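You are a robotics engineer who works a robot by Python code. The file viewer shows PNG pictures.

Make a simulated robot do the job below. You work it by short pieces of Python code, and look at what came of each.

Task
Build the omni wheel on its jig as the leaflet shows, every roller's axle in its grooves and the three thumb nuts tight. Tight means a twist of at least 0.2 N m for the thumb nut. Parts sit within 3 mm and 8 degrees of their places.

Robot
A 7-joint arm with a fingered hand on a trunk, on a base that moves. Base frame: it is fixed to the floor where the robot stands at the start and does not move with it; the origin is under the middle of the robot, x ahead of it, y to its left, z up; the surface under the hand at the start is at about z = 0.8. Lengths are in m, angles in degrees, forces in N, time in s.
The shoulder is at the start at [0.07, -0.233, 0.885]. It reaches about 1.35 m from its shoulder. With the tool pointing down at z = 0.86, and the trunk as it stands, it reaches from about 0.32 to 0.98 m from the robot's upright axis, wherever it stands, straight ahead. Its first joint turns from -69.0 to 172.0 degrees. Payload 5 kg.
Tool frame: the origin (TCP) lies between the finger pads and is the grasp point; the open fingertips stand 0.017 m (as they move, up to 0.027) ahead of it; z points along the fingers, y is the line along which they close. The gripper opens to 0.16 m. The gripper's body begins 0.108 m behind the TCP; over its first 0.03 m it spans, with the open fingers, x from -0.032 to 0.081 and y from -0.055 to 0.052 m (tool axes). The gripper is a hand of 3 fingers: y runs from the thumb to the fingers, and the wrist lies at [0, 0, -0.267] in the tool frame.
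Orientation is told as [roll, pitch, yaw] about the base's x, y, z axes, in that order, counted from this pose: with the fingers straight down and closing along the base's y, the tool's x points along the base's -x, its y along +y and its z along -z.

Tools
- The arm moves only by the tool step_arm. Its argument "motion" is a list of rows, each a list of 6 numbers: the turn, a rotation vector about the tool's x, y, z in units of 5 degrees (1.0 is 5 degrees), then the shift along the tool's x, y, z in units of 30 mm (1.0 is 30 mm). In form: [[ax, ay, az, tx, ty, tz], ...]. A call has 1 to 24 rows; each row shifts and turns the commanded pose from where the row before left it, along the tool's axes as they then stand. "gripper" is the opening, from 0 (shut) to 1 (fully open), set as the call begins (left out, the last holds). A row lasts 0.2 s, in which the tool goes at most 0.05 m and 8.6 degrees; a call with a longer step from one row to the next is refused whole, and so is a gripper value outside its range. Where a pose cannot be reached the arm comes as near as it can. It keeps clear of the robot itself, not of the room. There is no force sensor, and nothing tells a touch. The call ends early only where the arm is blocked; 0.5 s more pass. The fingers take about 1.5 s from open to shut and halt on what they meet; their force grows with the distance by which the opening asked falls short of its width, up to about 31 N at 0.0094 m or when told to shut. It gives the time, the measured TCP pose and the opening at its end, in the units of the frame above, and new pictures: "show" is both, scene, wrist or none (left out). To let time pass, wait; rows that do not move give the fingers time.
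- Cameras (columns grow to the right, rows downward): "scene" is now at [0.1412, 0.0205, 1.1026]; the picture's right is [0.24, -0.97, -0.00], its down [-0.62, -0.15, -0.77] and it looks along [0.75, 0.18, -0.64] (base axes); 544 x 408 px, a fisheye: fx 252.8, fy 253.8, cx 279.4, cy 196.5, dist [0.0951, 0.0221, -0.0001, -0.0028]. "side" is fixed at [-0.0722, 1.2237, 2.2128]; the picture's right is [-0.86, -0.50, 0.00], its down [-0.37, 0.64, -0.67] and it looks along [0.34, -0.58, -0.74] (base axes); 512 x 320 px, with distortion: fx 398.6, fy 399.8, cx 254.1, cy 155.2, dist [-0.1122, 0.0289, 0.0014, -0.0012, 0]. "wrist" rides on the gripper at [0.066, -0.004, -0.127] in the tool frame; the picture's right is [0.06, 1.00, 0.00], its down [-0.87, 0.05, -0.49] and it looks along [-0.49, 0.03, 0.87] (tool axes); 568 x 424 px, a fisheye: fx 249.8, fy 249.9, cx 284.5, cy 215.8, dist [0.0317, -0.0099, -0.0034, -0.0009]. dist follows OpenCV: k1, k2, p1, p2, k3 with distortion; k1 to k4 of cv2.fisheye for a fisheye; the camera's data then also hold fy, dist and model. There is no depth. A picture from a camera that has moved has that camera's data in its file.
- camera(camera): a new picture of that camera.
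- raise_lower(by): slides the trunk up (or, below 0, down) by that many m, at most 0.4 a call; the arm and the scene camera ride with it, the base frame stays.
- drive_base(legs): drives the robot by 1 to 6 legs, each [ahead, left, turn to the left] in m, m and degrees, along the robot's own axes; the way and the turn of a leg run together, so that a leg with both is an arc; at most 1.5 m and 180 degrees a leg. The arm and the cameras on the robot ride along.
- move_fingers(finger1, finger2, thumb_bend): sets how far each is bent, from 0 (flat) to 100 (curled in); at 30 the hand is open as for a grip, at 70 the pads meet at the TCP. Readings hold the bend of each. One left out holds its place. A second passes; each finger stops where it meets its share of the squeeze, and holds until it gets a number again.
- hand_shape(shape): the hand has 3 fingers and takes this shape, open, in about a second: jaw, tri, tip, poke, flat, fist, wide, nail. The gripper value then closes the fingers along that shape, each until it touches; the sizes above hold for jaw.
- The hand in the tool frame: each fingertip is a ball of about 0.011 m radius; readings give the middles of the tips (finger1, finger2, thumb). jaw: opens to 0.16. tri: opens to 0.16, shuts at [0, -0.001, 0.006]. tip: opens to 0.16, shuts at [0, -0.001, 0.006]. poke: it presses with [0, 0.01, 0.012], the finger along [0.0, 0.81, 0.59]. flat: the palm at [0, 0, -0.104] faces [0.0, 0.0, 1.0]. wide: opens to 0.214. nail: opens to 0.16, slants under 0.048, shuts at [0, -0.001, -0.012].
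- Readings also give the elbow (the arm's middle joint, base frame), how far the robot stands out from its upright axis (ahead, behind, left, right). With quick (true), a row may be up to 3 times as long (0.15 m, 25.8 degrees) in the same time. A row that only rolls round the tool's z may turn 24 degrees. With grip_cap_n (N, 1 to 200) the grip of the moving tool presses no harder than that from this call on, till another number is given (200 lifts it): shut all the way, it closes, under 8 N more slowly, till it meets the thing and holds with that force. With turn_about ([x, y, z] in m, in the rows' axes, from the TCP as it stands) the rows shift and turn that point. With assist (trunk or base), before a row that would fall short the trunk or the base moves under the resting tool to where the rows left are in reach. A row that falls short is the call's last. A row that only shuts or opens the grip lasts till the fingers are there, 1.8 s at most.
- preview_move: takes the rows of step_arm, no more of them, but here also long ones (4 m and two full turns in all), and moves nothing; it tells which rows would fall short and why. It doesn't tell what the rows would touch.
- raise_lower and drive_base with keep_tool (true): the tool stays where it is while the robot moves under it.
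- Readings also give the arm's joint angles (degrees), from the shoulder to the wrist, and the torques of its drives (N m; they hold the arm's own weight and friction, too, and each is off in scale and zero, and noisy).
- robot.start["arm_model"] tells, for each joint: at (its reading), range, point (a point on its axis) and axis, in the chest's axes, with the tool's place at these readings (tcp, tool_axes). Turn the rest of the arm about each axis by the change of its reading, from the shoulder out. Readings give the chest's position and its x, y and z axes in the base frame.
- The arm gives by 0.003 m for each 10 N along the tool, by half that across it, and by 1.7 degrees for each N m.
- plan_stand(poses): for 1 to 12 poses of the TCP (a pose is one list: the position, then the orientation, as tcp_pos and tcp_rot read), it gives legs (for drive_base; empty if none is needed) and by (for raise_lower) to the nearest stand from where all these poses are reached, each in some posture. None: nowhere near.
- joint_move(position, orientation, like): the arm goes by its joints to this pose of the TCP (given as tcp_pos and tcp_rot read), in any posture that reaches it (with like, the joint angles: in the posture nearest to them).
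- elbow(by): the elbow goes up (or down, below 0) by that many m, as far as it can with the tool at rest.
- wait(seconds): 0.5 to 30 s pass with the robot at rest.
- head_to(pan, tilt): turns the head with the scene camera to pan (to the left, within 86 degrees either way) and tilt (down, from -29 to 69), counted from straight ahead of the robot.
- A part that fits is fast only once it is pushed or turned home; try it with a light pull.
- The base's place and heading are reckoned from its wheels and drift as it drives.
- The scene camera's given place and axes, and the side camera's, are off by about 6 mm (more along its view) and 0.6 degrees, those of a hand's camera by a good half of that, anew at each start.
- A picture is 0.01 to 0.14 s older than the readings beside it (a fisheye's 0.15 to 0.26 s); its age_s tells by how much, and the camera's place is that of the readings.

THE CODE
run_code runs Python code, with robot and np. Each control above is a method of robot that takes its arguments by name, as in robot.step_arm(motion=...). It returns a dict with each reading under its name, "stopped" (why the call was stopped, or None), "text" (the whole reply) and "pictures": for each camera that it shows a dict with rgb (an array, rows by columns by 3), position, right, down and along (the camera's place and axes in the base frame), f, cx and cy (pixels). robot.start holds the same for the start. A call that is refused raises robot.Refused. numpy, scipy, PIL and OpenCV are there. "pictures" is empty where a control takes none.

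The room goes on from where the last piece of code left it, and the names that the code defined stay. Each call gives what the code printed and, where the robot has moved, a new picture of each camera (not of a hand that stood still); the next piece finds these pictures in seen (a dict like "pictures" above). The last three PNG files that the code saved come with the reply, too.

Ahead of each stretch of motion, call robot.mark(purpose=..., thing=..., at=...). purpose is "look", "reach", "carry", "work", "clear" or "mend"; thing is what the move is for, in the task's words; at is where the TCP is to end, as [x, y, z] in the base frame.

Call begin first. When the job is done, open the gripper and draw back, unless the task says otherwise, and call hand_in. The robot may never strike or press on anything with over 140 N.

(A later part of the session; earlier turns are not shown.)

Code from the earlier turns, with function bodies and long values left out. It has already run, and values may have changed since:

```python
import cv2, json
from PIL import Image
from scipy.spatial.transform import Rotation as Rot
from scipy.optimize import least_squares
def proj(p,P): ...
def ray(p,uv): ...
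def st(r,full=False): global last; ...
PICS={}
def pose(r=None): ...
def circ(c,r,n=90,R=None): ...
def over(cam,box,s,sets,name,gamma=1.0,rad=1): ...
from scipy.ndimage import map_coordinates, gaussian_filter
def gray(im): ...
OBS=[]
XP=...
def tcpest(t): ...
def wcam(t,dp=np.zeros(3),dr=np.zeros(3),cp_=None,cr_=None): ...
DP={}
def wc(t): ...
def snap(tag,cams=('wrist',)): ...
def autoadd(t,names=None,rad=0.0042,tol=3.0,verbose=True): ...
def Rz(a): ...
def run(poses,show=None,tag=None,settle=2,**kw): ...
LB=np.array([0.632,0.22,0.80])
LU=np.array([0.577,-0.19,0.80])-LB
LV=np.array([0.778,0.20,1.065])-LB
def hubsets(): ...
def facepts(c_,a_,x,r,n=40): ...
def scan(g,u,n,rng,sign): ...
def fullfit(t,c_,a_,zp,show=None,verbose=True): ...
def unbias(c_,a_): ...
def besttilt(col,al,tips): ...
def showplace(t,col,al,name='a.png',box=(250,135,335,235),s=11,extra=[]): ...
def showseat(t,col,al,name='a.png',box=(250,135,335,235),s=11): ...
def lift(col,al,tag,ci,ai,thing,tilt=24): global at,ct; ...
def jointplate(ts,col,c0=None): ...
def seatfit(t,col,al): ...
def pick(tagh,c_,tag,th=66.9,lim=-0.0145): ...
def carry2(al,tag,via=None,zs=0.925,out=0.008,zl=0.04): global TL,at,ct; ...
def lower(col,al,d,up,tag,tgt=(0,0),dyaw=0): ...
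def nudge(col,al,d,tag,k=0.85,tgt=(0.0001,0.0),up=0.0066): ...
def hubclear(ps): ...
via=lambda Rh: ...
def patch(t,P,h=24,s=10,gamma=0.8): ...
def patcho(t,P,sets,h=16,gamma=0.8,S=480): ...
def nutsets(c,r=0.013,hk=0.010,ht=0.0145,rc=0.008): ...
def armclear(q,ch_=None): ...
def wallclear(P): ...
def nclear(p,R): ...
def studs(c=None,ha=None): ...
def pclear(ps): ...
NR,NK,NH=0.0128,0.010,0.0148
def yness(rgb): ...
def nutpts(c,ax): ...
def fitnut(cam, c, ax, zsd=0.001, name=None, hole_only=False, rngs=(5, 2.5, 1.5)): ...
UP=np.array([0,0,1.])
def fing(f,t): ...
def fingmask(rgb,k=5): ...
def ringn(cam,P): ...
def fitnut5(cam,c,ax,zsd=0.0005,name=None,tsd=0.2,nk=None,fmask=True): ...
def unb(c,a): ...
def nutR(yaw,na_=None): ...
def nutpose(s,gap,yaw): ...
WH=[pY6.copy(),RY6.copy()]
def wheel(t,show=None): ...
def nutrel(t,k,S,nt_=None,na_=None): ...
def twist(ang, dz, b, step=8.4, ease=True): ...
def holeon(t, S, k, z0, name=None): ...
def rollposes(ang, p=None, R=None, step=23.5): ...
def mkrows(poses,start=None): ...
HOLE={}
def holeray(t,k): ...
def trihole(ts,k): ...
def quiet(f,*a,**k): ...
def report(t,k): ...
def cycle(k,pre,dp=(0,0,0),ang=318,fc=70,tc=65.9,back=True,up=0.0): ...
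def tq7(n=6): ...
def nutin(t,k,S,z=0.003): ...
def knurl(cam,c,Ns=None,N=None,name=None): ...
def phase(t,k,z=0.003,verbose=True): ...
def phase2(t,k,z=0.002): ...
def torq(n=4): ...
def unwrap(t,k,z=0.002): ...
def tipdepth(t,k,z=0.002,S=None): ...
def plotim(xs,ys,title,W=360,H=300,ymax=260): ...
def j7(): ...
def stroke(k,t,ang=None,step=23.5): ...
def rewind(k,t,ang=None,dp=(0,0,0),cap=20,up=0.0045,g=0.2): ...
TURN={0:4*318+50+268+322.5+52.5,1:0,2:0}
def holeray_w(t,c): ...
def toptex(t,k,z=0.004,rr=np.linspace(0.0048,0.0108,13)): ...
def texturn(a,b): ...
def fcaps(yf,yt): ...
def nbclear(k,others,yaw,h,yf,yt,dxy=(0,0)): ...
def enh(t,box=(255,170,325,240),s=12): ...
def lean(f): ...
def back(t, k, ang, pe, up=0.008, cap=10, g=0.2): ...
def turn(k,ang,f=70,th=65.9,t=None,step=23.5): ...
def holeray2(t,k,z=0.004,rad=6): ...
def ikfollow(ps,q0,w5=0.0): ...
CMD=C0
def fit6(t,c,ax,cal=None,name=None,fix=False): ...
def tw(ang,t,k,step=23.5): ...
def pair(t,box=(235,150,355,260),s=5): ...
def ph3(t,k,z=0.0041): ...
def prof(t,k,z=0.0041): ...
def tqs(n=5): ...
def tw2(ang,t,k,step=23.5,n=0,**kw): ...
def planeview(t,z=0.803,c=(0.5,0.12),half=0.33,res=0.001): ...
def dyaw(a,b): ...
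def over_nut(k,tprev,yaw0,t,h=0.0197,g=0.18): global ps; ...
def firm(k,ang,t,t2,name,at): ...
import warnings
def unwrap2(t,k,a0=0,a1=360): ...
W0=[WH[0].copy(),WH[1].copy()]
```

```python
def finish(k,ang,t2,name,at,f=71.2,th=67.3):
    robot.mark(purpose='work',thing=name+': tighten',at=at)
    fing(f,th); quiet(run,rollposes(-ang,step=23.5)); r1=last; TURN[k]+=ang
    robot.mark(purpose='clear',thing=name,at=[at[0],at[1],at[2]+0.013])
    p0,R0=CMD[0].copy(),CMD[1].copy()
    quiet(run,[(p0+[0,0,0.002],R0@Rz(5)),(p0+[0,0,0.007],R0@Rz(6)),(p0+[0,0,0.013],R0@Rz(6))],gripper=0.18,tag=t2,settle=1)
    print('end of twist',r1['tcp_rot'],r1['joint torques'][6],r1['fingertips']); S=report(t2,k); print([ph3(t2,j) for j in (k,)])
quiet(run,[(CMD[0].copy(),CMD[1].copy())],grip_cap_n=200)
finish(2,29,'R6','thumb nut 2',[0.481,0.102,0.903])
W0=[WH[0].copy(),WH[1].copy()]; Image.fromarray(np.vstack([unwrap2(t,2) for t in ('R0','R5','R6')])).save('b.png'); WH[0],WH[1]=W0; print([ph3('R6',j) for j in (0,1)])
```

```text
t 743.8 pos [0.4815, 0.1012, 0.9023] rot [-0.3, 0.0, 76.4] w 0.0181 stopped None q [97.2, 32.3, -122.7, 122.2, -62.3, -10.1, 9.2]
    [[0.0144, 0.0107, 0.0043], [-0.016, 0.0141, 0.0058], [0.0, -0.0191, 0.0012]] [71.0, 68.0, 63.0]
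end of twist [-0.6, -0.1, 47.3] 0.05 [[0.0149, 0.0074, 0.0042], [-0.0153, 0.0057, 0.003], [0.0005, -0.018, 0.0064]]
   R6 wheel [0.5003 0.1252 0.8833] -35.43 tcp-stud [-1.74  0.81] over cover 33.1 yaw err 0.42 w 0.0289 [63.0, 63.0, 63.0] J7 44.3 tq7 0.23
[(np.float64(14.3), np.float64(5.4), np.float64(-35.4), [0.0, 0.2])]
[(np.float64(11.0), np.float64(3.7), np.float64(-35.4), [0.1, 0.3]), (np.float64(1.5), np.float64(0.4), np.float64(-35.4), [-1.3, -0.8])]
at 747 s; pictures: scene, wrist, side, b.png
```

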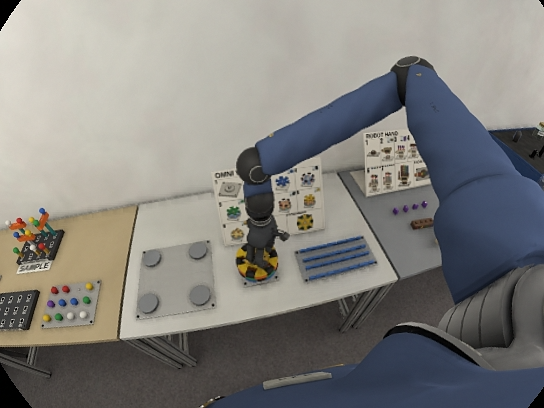

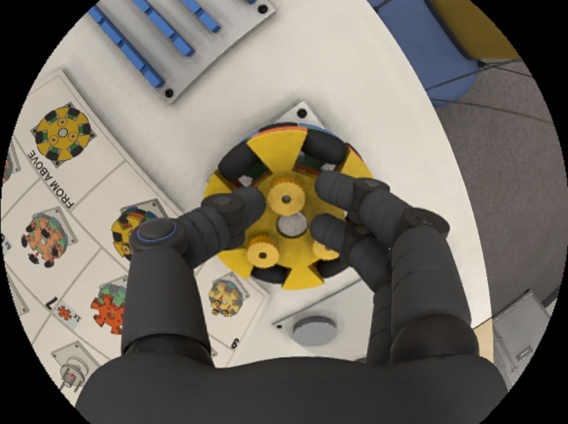

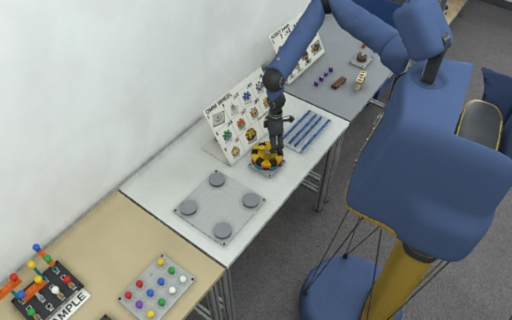

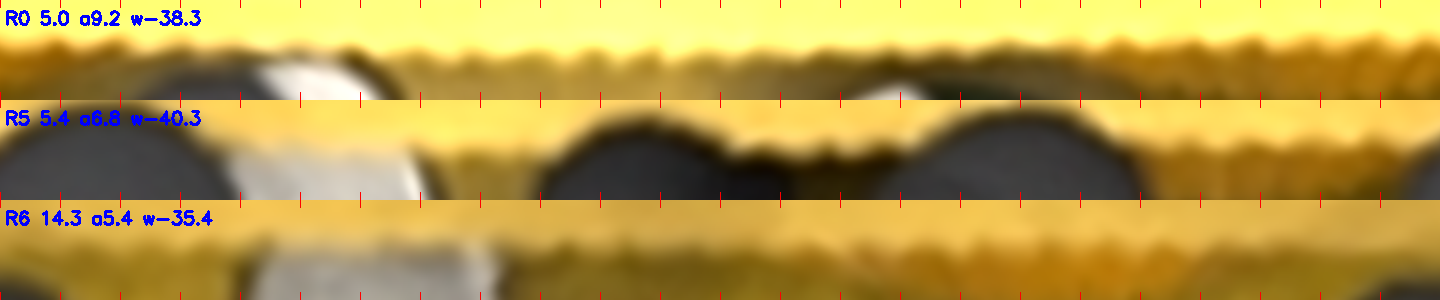

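```python
def trueyaw(t,names=('jFL','jFR','jNL','jNR','rFL','rNL','rNR','rFR')):
    DP.pop(t,None); quiet(autoadd,t,names=list(names),verbose=False); ob=[o for o in OBS if o[0]==t and o[2] in names]
    def res(d):
        cam=wcam(t,d[:3],d[3:]); return np.r_[np.ravel([proj(cam,XP[o[2]])[0]-o[3] for o in ob])/0.1,d[:3]/0.002,d[3:]/np.radians([0.12,0.12,1.0])]
    s=least_squares(res,np.zeros(6),x_scale=1e-3); R=Rot.from_rotvec(s.x[3:]).as_matrix()@tcpest(t)[1]; sd_=np.degrees(np.sqrt(np.linalg.inv(s.jac.T@s.jac)[5,5]))
    ye=np.degrees(Rot.from_matrix(R@PICS[t]['cmd'][1].T).as_rotvec()[2]); r=PICS[t]['r']; yr=np.degrees(Rot.from_matrix(pose(r)[1]@PICS[t]['cmd'][1].T).as_rotvec()[2])
    print(t,'yaw',r['tcp_rot'][2],'lag by screws',round(ye,2),'+-',round(sd_,2),'by reading',round(yr,2),'tq7',r['joint torques'][6],[o[2] for o in ob],'px',round(np.abs(s.fun[:-6]).max()*0.1,2) if ob else None)
    OBS[:]=[o for o in OBS if not(o[0]==t and o[2][0]=='j')]
for t in ['R0','R1','R2','R3','R4','R5','R6','N5a','N6a','N6b','N6c','P6a','P6b','P6c','K2','I6','H3','H7']: trueyaw(t)
```

```text
R0 yaw 102.4 lag by screws 0.16 +- 0.08 by reading 0.4 tq7 0.3 ['rFL', 'rNL'] px 0.0
R1 yaw 102.4 lag by screws 0.16 +- 0.08 by reading 0.4 tq7 0.25 ['rFL', 'rNL'] px 0.0
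R2 yaw 96.0 lag by screws 0.37 +- 0.07 by reading 0.5 tq7 0.25 ['rFL', 'rNL'] px 0.0
R3 yaw 89.4 lag by screws 0.91 +- 0.07 by reading 0.4 tq7 0.19 ['rFL', 'rNL'] px 0.01
R4 yaw 82.8 lag by screws 0.98 +- 0.07 by reading 0.3 tq7 0.39 ['rFL', 'rNL'] px 0.0
R5 yaw 76.4 lag by screws 0.39 +- 1.0 by reading 0.4 tq7 0.0 [] px None
R6 yaw 41.4 lag by screws 0.46 +- 0.05 by reading 0.4 tq7 0.23 ['jNR', 'rFL', 'rNL'] px 0.05
N5a yaw 38.9 lag by screws 0.17 +- 0.06 by reading -0.1 tq7 0.29 ['jNR', 'rFL'] px 0.0
N6a yaw 130.1 lag by screws 0.19 +- 0.83 by reading 0.1 tq7 0.26 ['jFR'] px 0.0
N6b yaw 78.2 lag by screws 0.44 +- 0.07 by reading 0.2 tq7 0.19 ['rFL', 'rNL'] px 0.01
N6c yaw -4.7 lag by screws -0.02 +- 0.92 by reading -0.2 tq7 0.22 ['jNR'] px 0.0
P6a yaw 130.3 lag by screws 0.21 +- 0.11 by reading 0.3 tq7 0.35 ['rFL', 'rNL'] px 0.0
P6b yaw 93.1 lag by screws 0.08 +- 1.0 by reading 0.1 tq7 0.09 [] px None
P6c yaw 82.4 lag by screws 0.33 +- 1.0 by reading 0.4 tq7 0.07 [] px None
K2 yaw 119.0 lag by screws 0.82 +- 0.07 by reading -0.01 tq7 0.19 ['jFR', 'rFL'] px 0.01
I6 yaw 134.9 lag by screws 0.35 +- 0.74 by reading 0.4 tq7 0.05 ['jNL'] px 0.01
H3 yaw 30.1 lag by screws 0.15 +- 0.6 by reading 0.17 tq7 0.02 ['rFL'] px 0.0
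H7 yaw 22.4 lag by screws 0.1 +- 0.6 by reading -0.03 tq7 0.26 ['rFL'] px 0.0
at 747 s; pictures: none, as the robot has not moved
```

```python
LNn=np.cross(LU,LV); LNn/=np.linalg.norm(LNn)
def surf(cam,u):
    r=ray(cam,u); r/=np.linalg.norm(r,axis=1)[:,None]; o=cam['position']
    tl=((LB-o)@LNn)/(r@LNn); P=o+r*tl[:,None]; uv=np.linalg.lstsq(np.c_[LU,LV],(P-LB).T,rcond=None)[0]; onl=(tl>0)&(uv.min(0)>0.02)&(uv.max(0)<0.98)
    tt=(0.806-o[2])/r[:,2]; Pt=o+r*tt[:,None]; ont=(tt>0)&(Pt[:,0]>0.375+(Pt[:,1]-0.12)*0.12)&(Pt[:,0]<0.575+(Pt[:,1]+0.19)*0.134)&(np.abs(Pt[:,1]-0.1)<0.45)
    tf=(0.0-o[2])/r[:,2]; onf=(tf>0)&(Pt[:,0]<0.30+(Pt[:,1]-0.12)*0.12)
    return r,np.where(onl,tl,np.where(ont,tt,np.where(onf,np.minimum(tf,1.2),np.nan))),np.where(onl,0,np.where(ont,1,2))
def staticmask(t):
    cam=wcam(t,np.zeros(3),np.zeros(3)); m=np.zeros((424,568),np.uint8); cv2.circle(m,(284,216),262,1,-1); m[:8]=0
    cv2.fillPoly(m,[np.array([(108,350),(112,215),(190,180),(300,155),(400,170),(470,215),(485,350),(520,424),(55,424)])],0); m[345:]=0
    w=np.vstack([circ(np.array([0.5003,0.1254,z]),0.084,40) for z in (0.83,0.90)]); cv2.fillPoly(m,[cv2.convexHull(proj(cam,w).astype(np.int32))],0); return m
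def relyaw(ref,ts,name=None):
    c0=wcam(ref,np.zeros(3),np.zeros(3)); g0=gray(c0['rgb']).astype(np.float32); m0=cv2.erode(staticmask(ref),np.ones((13,13)))
    U=cv2.goodFeaturesToTrack(gaussian_filter(g0,0.8),400,0.01,6,mask=m0,blockSize=7)[:,0].astype(float); r,d,kind=surf(c0,U); ok=np.isfinite(d)&(kind<2); U,r,d,kind=U[ok],r[ok],d[ok],kind[ok]
    gx,gy=np.meshgrid(np.arange(-6,7.),np.arange(-6,7.)); G=np.c_[gx.ravel(),gy.ravel()]; obs=[]
    for j,t in enumerate(ts):
        c=wcam(t,np.zeros(3),np.zeros(3)); g=gaussian_filter(gray(c['rgb']),0.7); ga=gaussian_filter(g0,0.7); m=cv2.erode(staticmask(t),np.ones((13,13)))
        for i in range(len(U)):
            rr=ray(c0,U[i]+G); n=LNn if kind[i]==0 else UP; X=c0['position']+r[i]*d[i]; P=c0['position']+rr*(((X-c0['position'])@n)/(rr@n))[:,None]; v=proj(c,P); vc=v[84]
            if not(0<=vc[0]<567 and 0<=vc[1]<423) or not m[int(vc[1]),int(vc[0])]: continue
            a=map_coordinates(ga,[U[i,1]+G[:,1],U[i,0]+G[:,0]],order=1); a=(a-a.mean())/a.std(); s=np.zeros(2)
            def sm(s): b=map_coordinates(g,[v[:,1]+s[1],v[:,0]+s[0]],order=1,mode='nearest'); return (b-b.mean())/(b.std()+1e-6)
            s=np.array(max(((x,y) for x in (-3,-1.5,0,1.5,3) for y in (-3,-1.5,0,1.5,3)),key=lambda s:sm(s)@a),float)
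            for it in range(8):
                J=np.c_[sm(s+[.5,0])-sm(s-[.5,0]),sm(s+[0,.5])-sm(s-[0,.5])]; s=s+np.clip(np.linalg.lstsq(J,a-sm(s),rcond=None)[0],-1,1)
            if sm(s)@a/len(a)>0.95 and np.abs(s).max()<6 and np.linalg.cond(J)<4: obs.append((j,i,*(vc+s)))
    obs=np.array(obs); J_,I_=obs[:,0].astype(int),obs[:,1].astype(int); n=len(ts)
    def res(x):
        pl=x[6*n:]; X=c0['position']+r*d[:,None]; dd=d+np.where(kind==0,(pl[0]+(X[:,1]-0.05)*pl[1]*5+(X[:,2]-0.9)*pl[2]*5)/np.abs(r@LNn),pl[3]/np.abs(r[:,2])); X=c0['position']+r*dd[:,None]; o=[]
        for j,t in enumerate(ts): o.append((proj(wcam(t,x[6*j:6*j+3],x[6*j+3:6*j+6]),X[I_[J_==j]])-obs[J_==j,2:]).ravel()/0.15); o.append(np.r_[x[6*j:6*j+3]/0.0015,x[6*j+3:6*j+6]/np.radians([0.3,0.3,2])])
        return np.r_[np.concatenate(o),pl/[0.005,0.003,0.005,0.003]]
    s=least_squares(res,np.zeros(6*n+4),x_scale=1e-3,loss='soft_l1',f_scale=1.5); sd_=np.sqrt(np.diag(np.linalg.inv(s.jac.T@s.jac)))
    e0=Rot.from_matrix(tcpest(ref)[1]@PICS[ref]['cmd'][1].T).as_rotvec()
    for j,t in enumerate(ts):
        R=Rot.from_rotvec(s.x[6*j+3:6*j+6]).as_matrix()@tcpest(t)[1]; e=np.degrees(Rot.from_matrix(R@PICS[t]['cmd'][1].T).as_rotvec()-e0)
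        print(t,'vs',ref,'lag',round(e[2],2),'+-',round(np.degrees(sd_[6*j+5]),2),'tilt',np.round(e[:2],2),'-> N m',round(e[2]/1.7,2),'tq7',PICS[t]['r']['joint torques'][6],'n',(J_==j).sum(),(kind[I_[J_==j]]==1).sum())
    if name: over(c0,(0,0,568,424),2,[U[np.unique(I_)]],name,1.0,rad=3)
relyaw('R1',['R0','R2','R3','R4','R5'],'a.png')
relyaw('P7',['P6d']); relyaw('N7',['N6d']); relyaw('Q2',['Q1']); relyaw('Q5',['Q4']); relyaw('L1',['L0']); relyaw('I5',['I3','I4']); relyaw('H6',['H4','H5']); relyaw('J6',['J0','J1','J2','J3','J4','K0'])
```

```text
R0 vs R1 lag -0.02 +- 0.01 tilt [-0.03  0.01] -> N m -0.01 tq7 0.3 n 93 12
R2 vs R1 lag 0.19 +- 0.02 tilt [-0.09 -0.18] -> N m 0.11 tq7 0.25 n 83 9
R3 vs R1 lag 0.73 +- 0.02 tilt [-0.02 -0.14] -> N m 0.43 tq7 0.19 n 71 7
R4 vs R1 lag 0.76 +- 0.02 tilt [ 0.07 -0.  ] -> N m 0.45 tq7 0.39 n 67 5
R5 vs R1 lag 1.89 +- 0.03 tilt [ 0.08 -0.29] -> N m 1.11 tq7 0.0 n 18 4
P6d vs P7 lag 1.71 +- 0.03 tilt [0.19 0.44] -> N m 1.01 tq7 0.26 n 5 4
N6d vs N7 lag 1.39 +- 0.24 tilt [ 0.02 -0.18] -> N m 0.82 tq7 0.21 n 32 0
Q1 vs Q2 lag -0.19 +- 0.02 tilt [ 0.08 -0.03] -> N m -0.11 tq7 0.06 n 12 9
Q4 vs Q5 lag 1.32 +- 0.33 tilt [-0.02 -0.06] -> N m 0.78 tq7 0.24 n 12 0
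L0 vs L1 lag -0.06 +- 0.04 tilt [-0.07 -0.16] -> N m -0.04 tq7 0.58 n 80 4
I3 vs I5 lag 0.41 +- 0.25 tilt [-0.09  0.17] -> N m 0.24 tq7 0.63 n 44 0
I4 vs I5 lag 0.21 +- 0.19 tilt [-0.03  0.2 ] -> N m 0.13 tq7 0.43 n 53 0
H4 vs H6 lag 0.39 +- 0.21 tilt [0.37 1.38] -> N m 0.23 tq7 0.38 n 47 0
H5 vs H6 lag 0.32 +- 0.17 tilt [0.04 0.36] -> N m 0.19 tq7 0.35 n 58 0
J0 vs J6 lag -0.04 +- 0.03 tilt [ 0.12 -0.26] -> N m -0.02 tq7 0.24 n 65 1
J1 vs J6 lag 0.18 +- 0.02 tilt [0.09 0.03] -> N m 0.11 tq7 0.0 n 85 2
J2 vs J6 lag -0.15 +- 0.02 tilt [ 0.03 -0.03] -> N m -0.09 tq7 0.44 n 99 4
J3 vs J6 lag 0.08 +- 0.01 tilt [ 0.06 -0.08] -> N m 0.05 tq7 0.08 n 119 7
J4 vs J6 lag 0.28 +- 0.01 tilt [0.39 0.14] -> N m 0.16 tq7 0.22 n 121 8
K0 vs J6 lag 0.01 +- 0.01 tilt [0.01 0.02] -> N m 0.0 tq7 0.17 n 127 7
at 747 s; pictures: a.png
```

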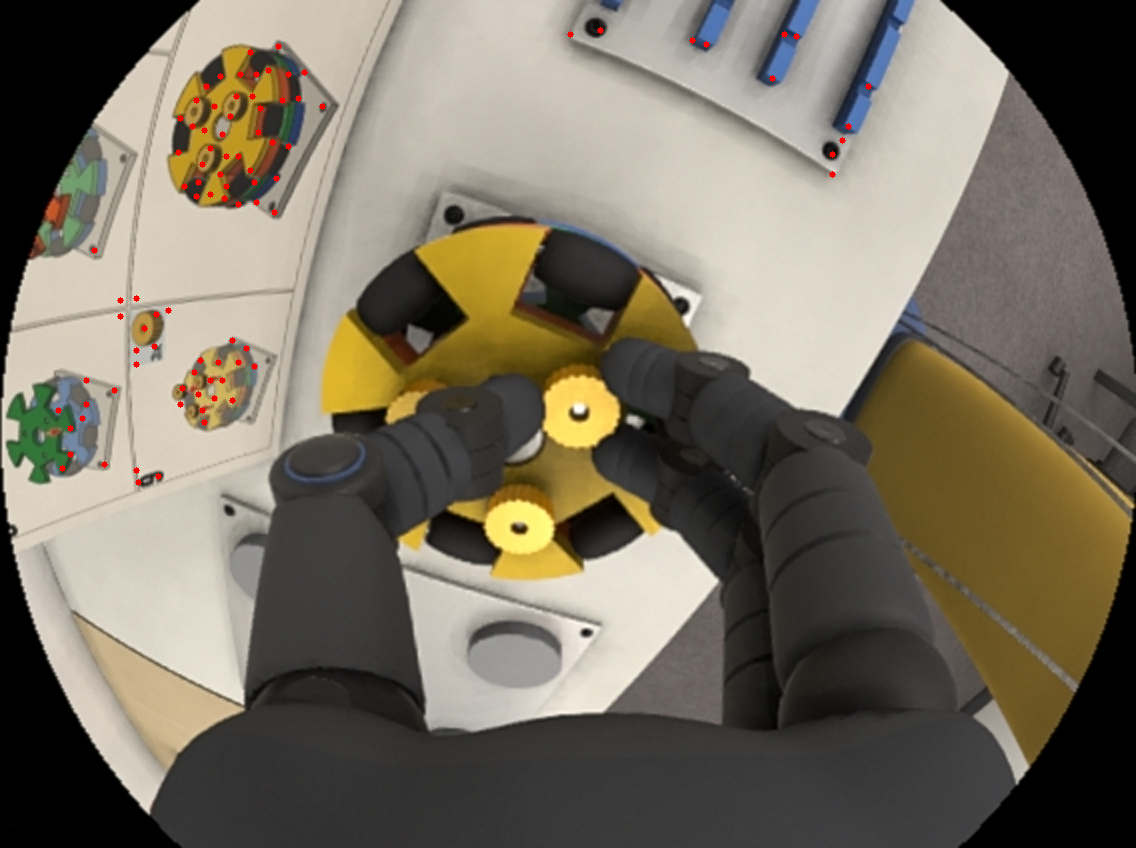

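```python
robot.mark(purpose='reach',thing='thumb nut 3',at=[0.4885,0.153,0.903])
S=over_nut(1,'R6',117,'S0',h=0.0205); print([ph3('S0',j) for j in (0,1,2)])
```

```text
13 [8.  8.3] 127
   S0 wheel [0.4998 0.1253 0.8823] -35.39 tcp-stud [1.09 0.89] over cover 20.9 yaw err 0.34 w 0.0287 [63.0, 63.0, 63.0] J7 -27.7 tq7 0.1
[(np.float64(8.5), np.float64(11.3), np.float64(-35.4), [0.3, 0.2])]
[(np.float64(10.9), np.float64(8.0), np.float64(-35.4), [0.1, 0.3]), (np.float64(8.5), np.float64(11.3), np.float64(-35.4), [0.3, 0.2]), (np.float64(14.4), np.float64(8.6), np.float64(-35.4), [0.3, 0.4])]
at 750 s; pictures: scene, wrist, side
```

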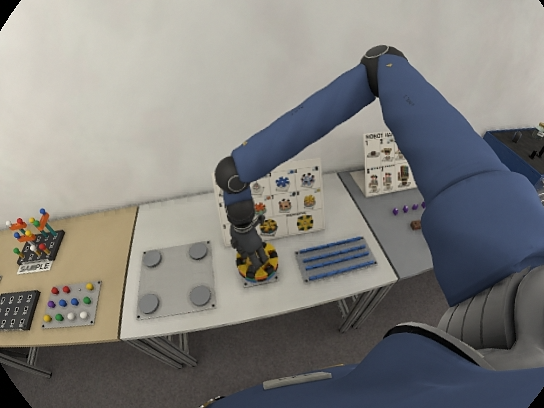

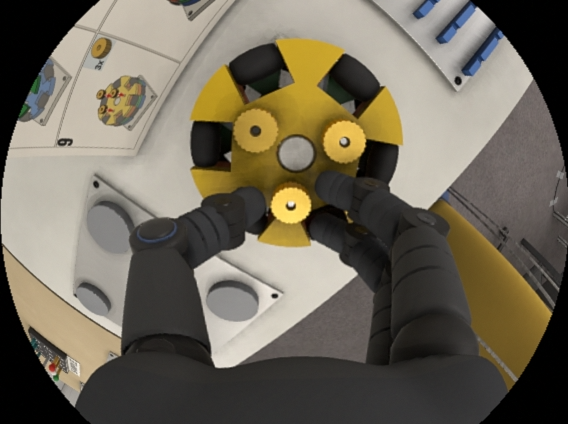

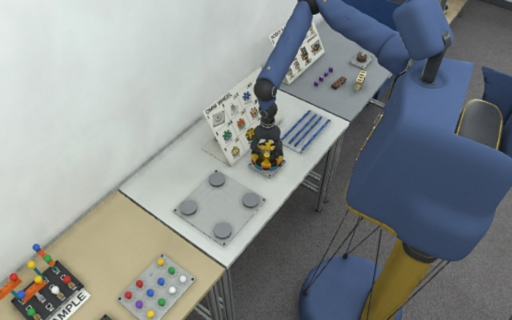

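```python
robot.mark(purpose='work',thing='thumb nut 3: tighten and check',at=[0.4885,0.153,0.903])
quiet(run,[(CMD[0]+[0.0007,0,-0.0004],CMD[1])],grip_cap_n=18)
fing(70.2,66.3); quiet(snap,'S1'); report('S1',1); print('     phase',ph3('S1',1))
def stepq(ang,t,k,n=2,**kw):
    quiet(run,[(CMD[0].copy(),CMD[1]@Rz(ang))],**kw); TURN[k]+=ang; v=[last['joint torques'][6]]; ft=[[round(f[1]*1e3,1) for f in last['fingertips']]]
    for i in range(n):
        quiet(st,robot.wait(seconds=0.5)); v.append(last['joint torques'][6]); ft.append([round(f[1]*1e3,1) for f in last['fingertips']])
        if i==0: quiet(snap,t)
    o=ph3(t,k); print(t,'phase',o[0],'amp',o[1],'wheel',o[2],'tq7',v,'tips',ft)
for i in range(4): stepq(6.5,f'S{i+2}',1,n=1)
relyaw('S1',['S0','S2','S3','S4','S5'])
W0=[WH[0].copy(),WH[1].copy()]; Image.fromarray(np.vstack([unwrap2(f'S{i}',1) for i in range(6)])).save('b.png'); WH[0],WH[1]=W0
```

```text
t 752.3 pos [0.4885, 0.1534, 0.9026] rot [0.1, 0.4, 117.3] w 0.0204 stopped None q [97.0, 25.6, -123.2, 119.2, -60.9, -8.9, -27.8]
    [[0.0152, 0.0126, 0.0068], [-0.0145, 0.0108, 0.0076], [-0.0001, -0.0203, 0.0045]] [69.0, 69.0, 65.0]
   S1 wheel [0.5005 0.1256 0.883 ] -35.8 tcp-stud [0.64 0.38] over cover 20.4 yaw err 0.23 w 0.0204 [69.0, 69.0, 65.0] J7 -27.8 tq7 0.03
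     phase (np.float64(8.7), np.float64(9.4), np.float64(-35.8), [0.5, 0.1])
S2 phase 9.8 amp 9.2 wheel -36.6 tq7 [0.01, 0.34] tips [[6.9, 10.4, -18.7], [15.2, 13.1, -22.0]]
S3 phase 10.6 amp 10.0 wheel -36.9 tq7 [0.19, 0.06] tips [[7.9, 10.8, -20.1], [12.7, 12.1, -21.2]]
S4 phase 9.8 amp 11.8 wheel -38.2 tq7 [0.05, 0.2] tips [[11.4, 11.9, -21.2], [11.1, 10.1, -19.6]]
S5 phase 9.6 amp 8.4 wheel -38.2 tq7 [0.35, 0.21] tips [[11.7, 13.4, -21.3], [11.2, 12.3, -21.3]]
S0 vs S1 lag 0.05 +- 0.02 tilt [ 0.02 -0.09] -> N m 0.03 tq7 0.1 n 40 7
S2 vs S1 lag 0.06 +- 0.02 tilt [0.   0.03] -> N m 0.03 tq7 0.34 n 39 6
S3 vs S1 lag 0.03 +- 0.02 tilt [0.1 0.4] -> N m 0.02 tq7 0.06 n 38 5
S4 vs S1 lag 0.33 +- 0.03 tilt [0.12 0.05] -> N m 0.19 tq7 0.2 n 35 3
S5 vs S1 lag 0.34 +- 0.04 tilt [0.24 0.26] -> N m 0.2 tq7 0.21 n 32 1
at 757 s; pictures: scene, wrist, side, b.png
```

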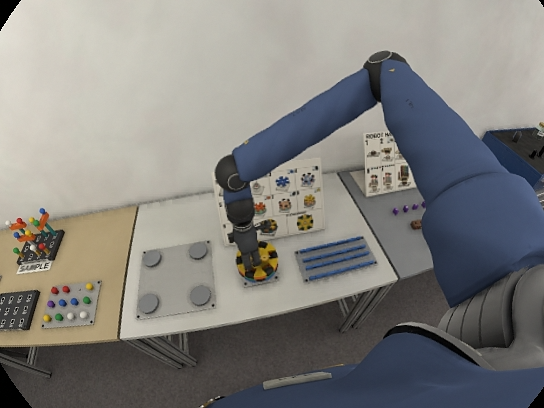

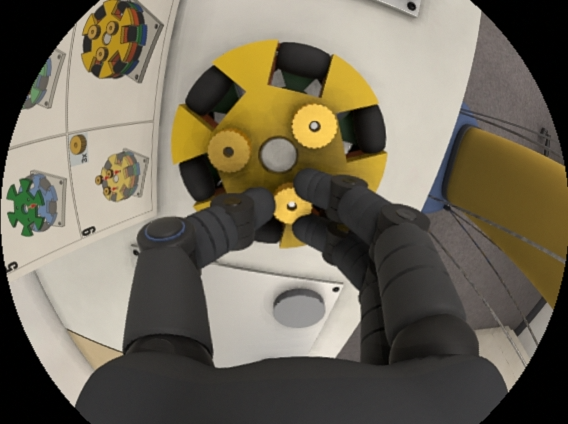

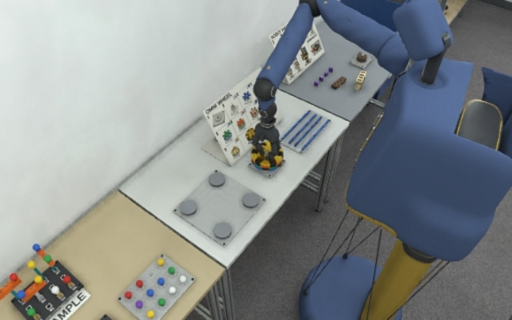

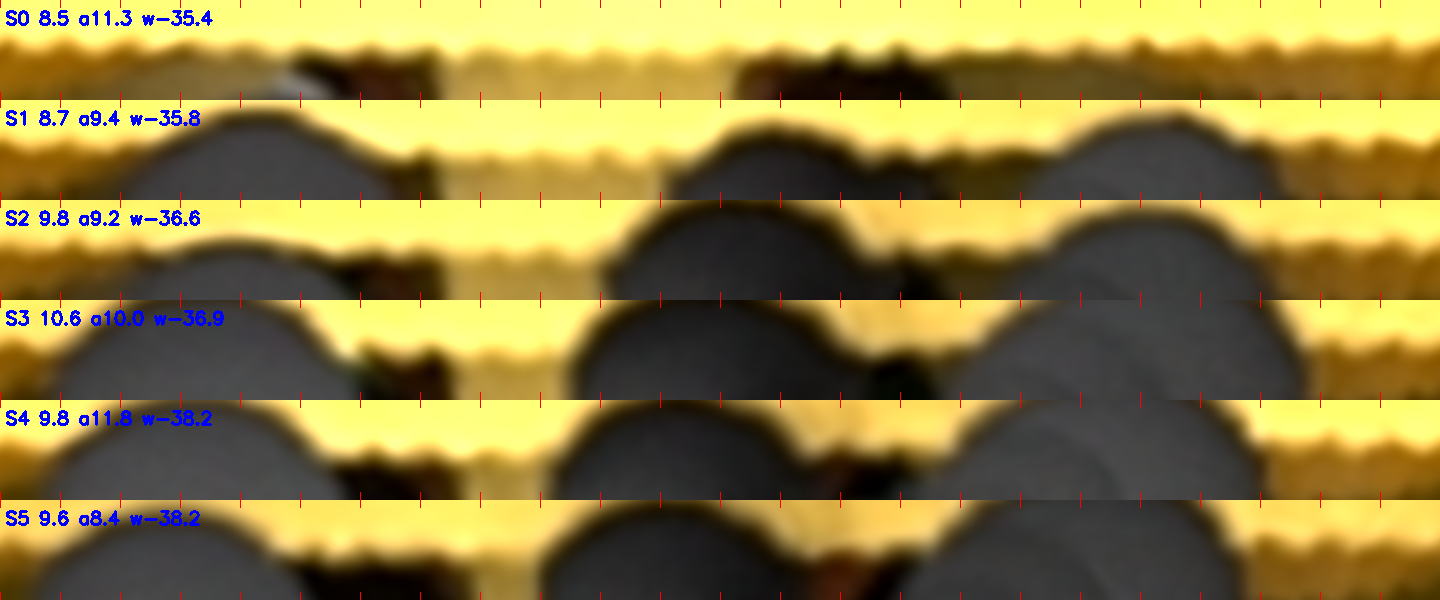

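```python
def finish(k,ang,t2,name,at,f=71.2,th=67.3,more=6,step=23.5):
    robot.mark(purpose='work',thing=name+': tighten',at=at)
    fing(f,th); r1=quiet(run,rollposes(-ang,step=step)); TURN[k]+=ang
    robot.mark(purpose='clear',thing=name,at=[at[0],at[1],at[2]+0.013])
    p0,R0=CMD[0].copy(),CMD[1].copy()
    quiet(run,[(p0+[0,0,0.002],R0@Rz(more*0.8)),(p0+[0,0,0.007],R0@Rz(more)),(p0+[0,0,0.013],R0@Rz(more))],gripper=0.18,tag=t2,settle=1)
    print('end of twist',r1['tcp_rot'],r1['joint torques'][6],r1['fingertips']); S=report(t2,k); print([ph3(t2,j) for j in (0,1,2)])
quiet(run,[(CMD[0]+[0,0,-0.0005],CMD[1].copy())],grip_cap_n=200)
finish(1,28,'S6','thumb nut 3',[0.4885,0.153,0.903],more=3)
W0=[WH[0].copy(),WH[1].copy()]; Image.fromarray(np.vstack([unwrap2(t,1) for t in ('S0','S5','S6')])).save('b.png'); WH[0],WH[1]=W0
```

```text
t 759.2 pos [0.4897, 0.1541, 0.9036] rot [0.0, 0.1, 91.5] w 0.0196 stopped None q [95.6, 26.7, -120.9, 119.0, -62.8, -9.0, -2.7]
    [[0.0145, 0.0119, 0.0056], [-0.0156, 0.0097, 0.0052], [0.0007, -0.0207, 0.0048]] [70.0, 70.0, 67.0]
end of twist [-0.1, 0.1, 63.3] 0.36 [[0.0149, 0.0076, 0.0035], [-0.0151, 0.009, 0.0067], [-0.0005, -0.0169, 0.0044]]
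   S6 wheel [0.4999 0.1252 0.8835] -38.92 tcp-stud [0.64 0.16] over cover 32.4 yaw err 0.12 w 0.0279 [64.0, 63.0, 63.0] J7 28.9 tq7 0.1
[(np.float64(11.8), np.float64(6.5), np.float64(-38.9), [0.1, 0.3]), (np.float64(8.8), np.float64(4.9), np.float64(-38.9), [0.1, 0.3]), (np.float64(14.9), np.float64(8.3), np.float64(-38.9), [-0.0, 0.2])]
at 761 s; pictures: scene, wrist, side, b.png
```

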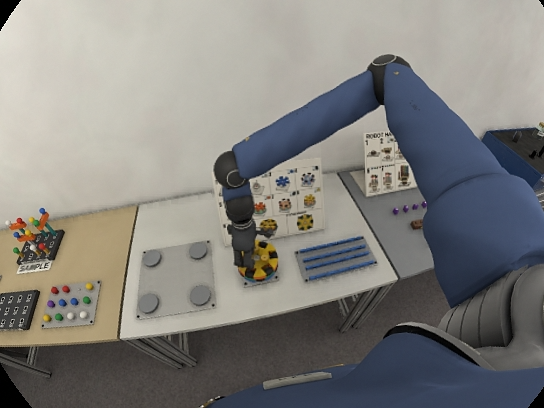

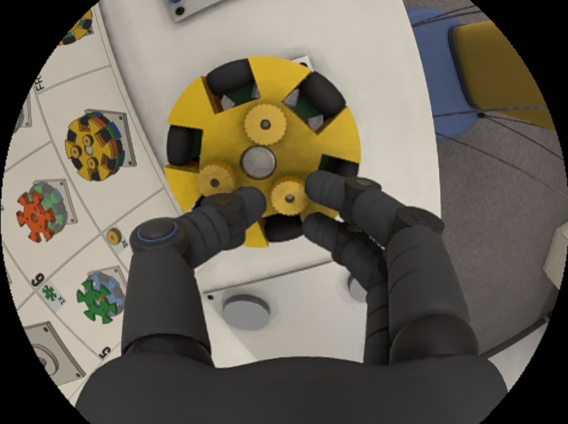

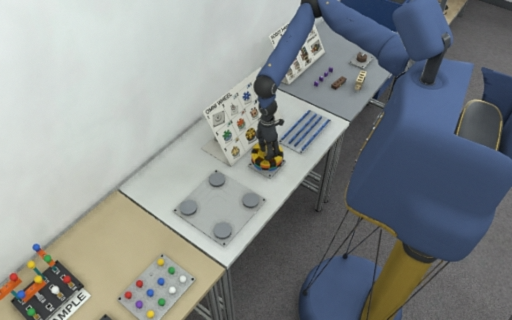

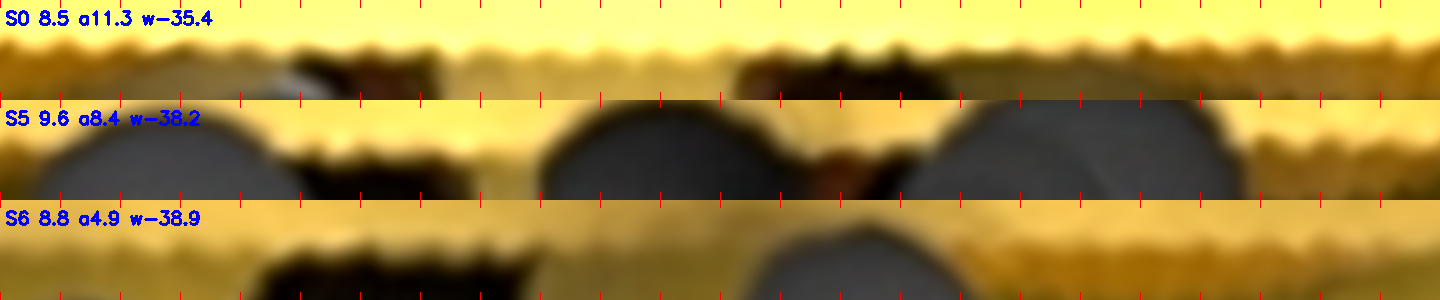

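```python
def avgpic(n=40,cam='wrist'):
    a=[robot.camera(camera=cam)['pictures'][cam]['rgb'].astype(np.float32) for i in range(n)]; a=np.array(a); print('noise',a.std(0).mean().round(2)); return a.mean(0)
AV={'S6':avgpic(40)}
A=AV['S6'][85:235,180:330]; g=A[...,:2].mean(2)
big=cv2.resize(np.clip(A*1.25,0,255).astype(np.uint8),None,fx=8,fy=8,interpolation=cv2.INTER_CUBIC); Image.fromarray(big).save('a.png')
hp=g-cv2.medianBlur(g.astype(np.float32),5)*0-gaussian_filter(g,2.5); Image.fromarray(cv2.resize(np.clip(128+hp*25,0,255).astype(np.uint8),None,fx=8,fy=8,interpolation=cv2.INTER_CUBIC)).save('b.png')
```

```text
noise 5.59
at 761 s; pictures: a.png, b.png
```

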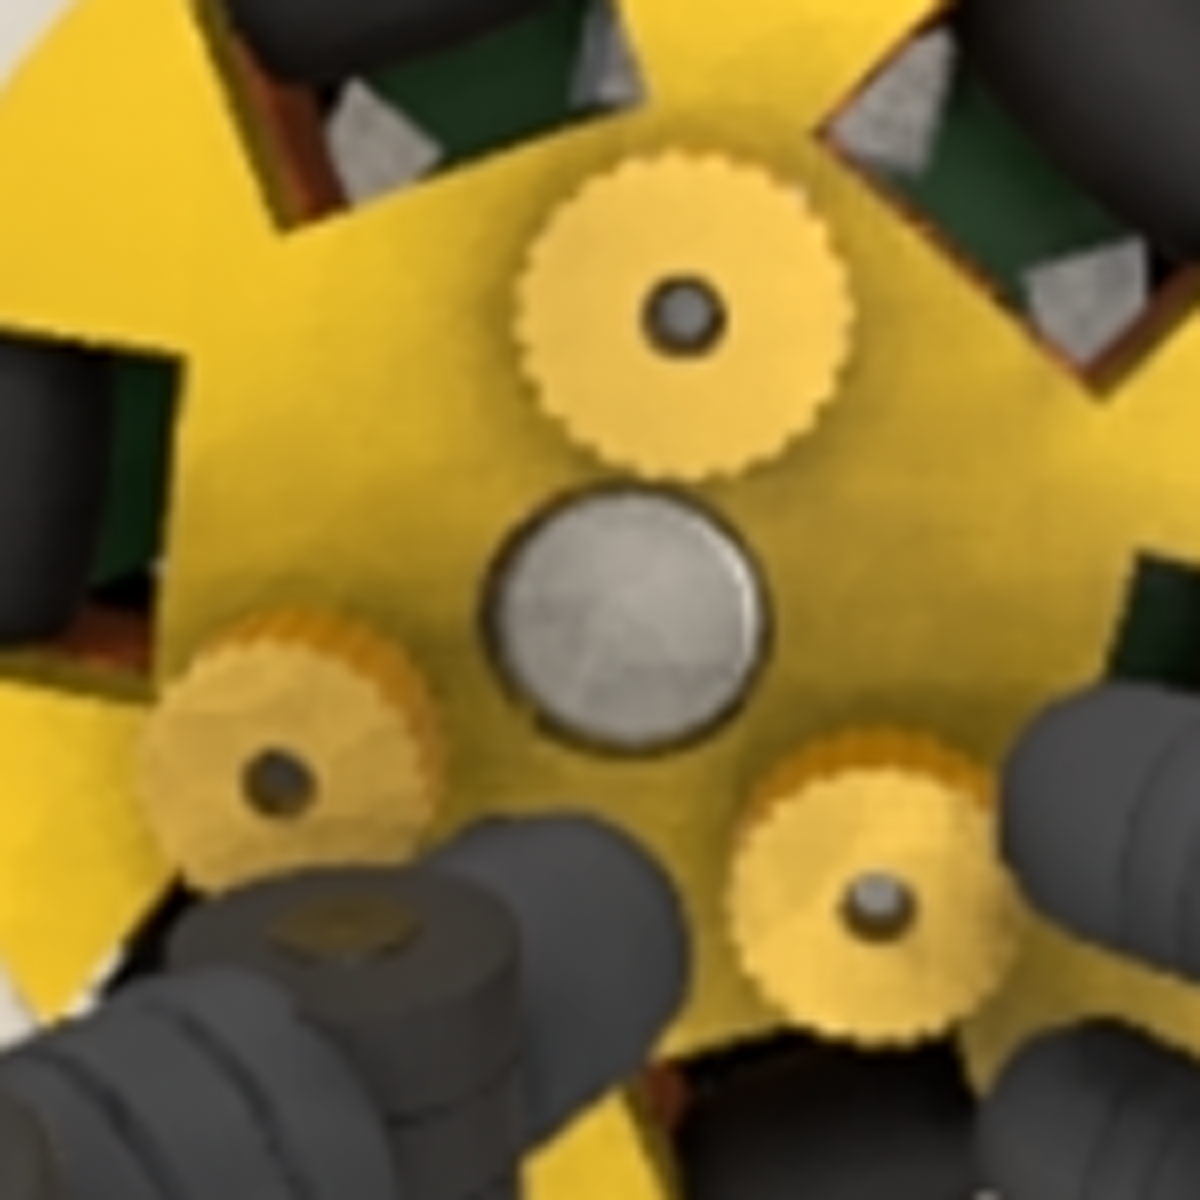

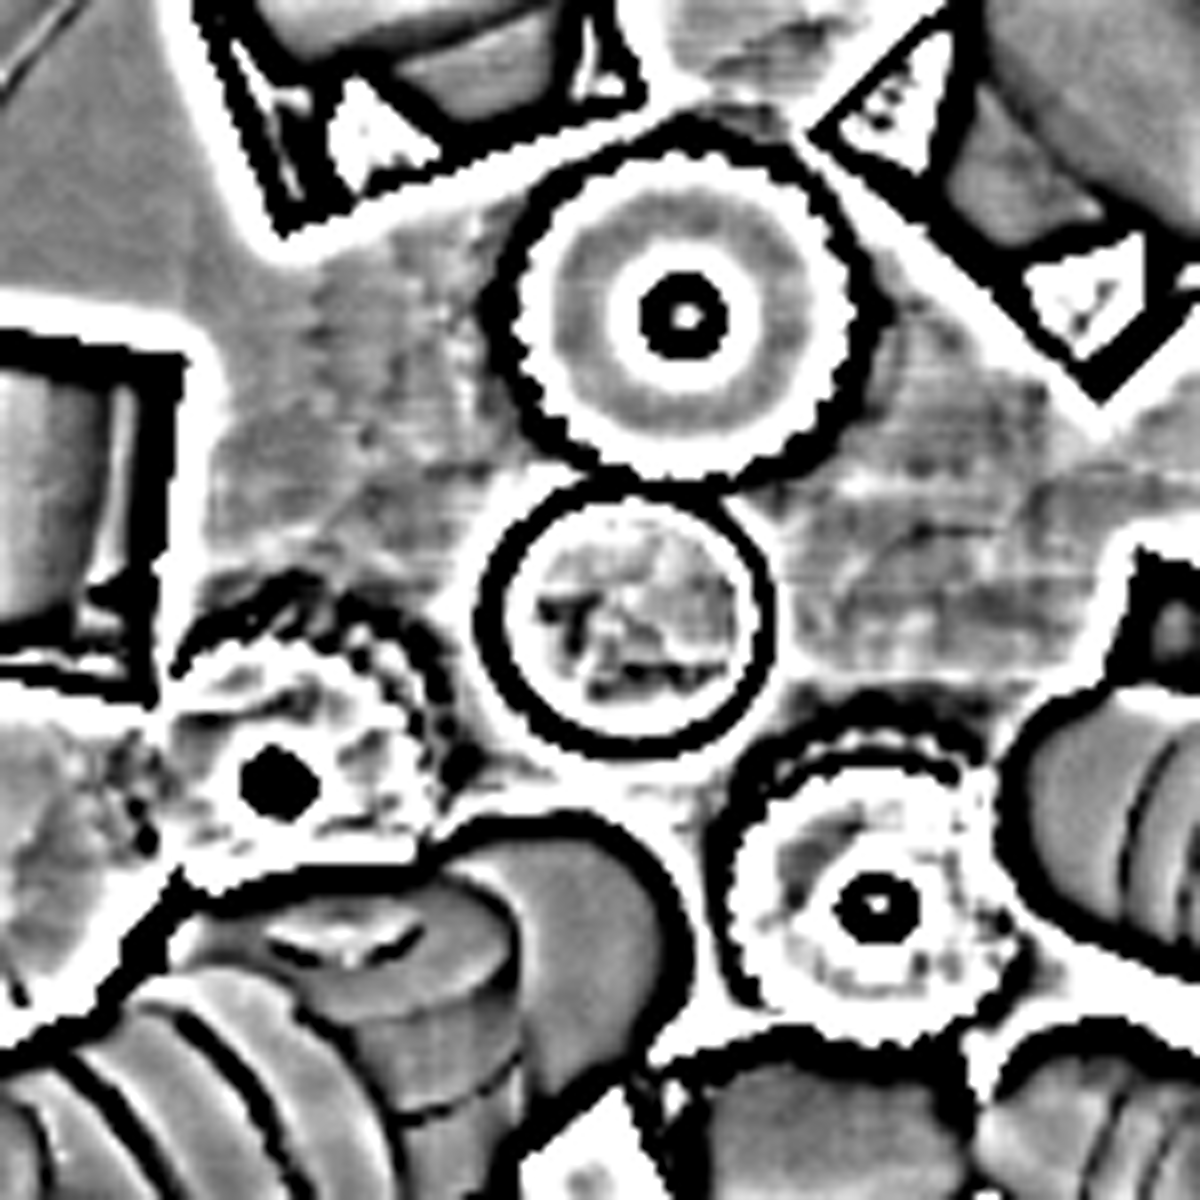

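```python
import inspect
print(last['text'] if isinstance(last,dict) and 'text' in last else last)
from PIL import Image
for c in ['wrist','scene','side']:
    r=robot.camera(camera=c)
    p=r['pictures'][c]
    im=Image.fromarray(p['rgb']); im=im.resize((im.width*2,im.height*2),Image.LANCZOS); im.save(f'/tmp/now_{c}.png')
```

```text
time_s: 761.2
tcp_pos: [0.4896, 0.1544, 0.9158]
tcp_rot: [-0.3, 0.2, 60.2]
grip_width: 0.0279
shape: jaw
bend: [64.0, 63.0, 63.0]
fingertips: [[0.0148, 0.0239, 0.0065], [-0.0149, 0.0251, 0.0071], [0.0004, -0.0273, 0.0048]]
joint angles: [94.7, 27.8, -117.8, 119.8, -66.0, -9.0, 28.9]
joint torques: [44.32, 0.24, 20.47, -0.46, -0.11, 0.09, 0.1]
elbow: [0.4812, -0.228, 1.4594]
joints allow a turn about the tool's z of: [140.0, -200.0]
trunk travel left (down, up): [-0.823, 0.117]
robot x, y, heading: [-0.1036, 0.2432, -0.0]
stands out: [0.67, 0.28, 0.28, 0.562]
chest position: [-0.094, 0.235, 1.4329]
chest axes: [[1.0, -0.0022, -0.0045], [0.0022, 1.0, 0.0032], [0.0045, -0.0032, 1.0]]
head pan, tilt: [-19.9, 44.9]
at 761 s; pictures: now_wrist.png, now_scene.png, now_side.png
```

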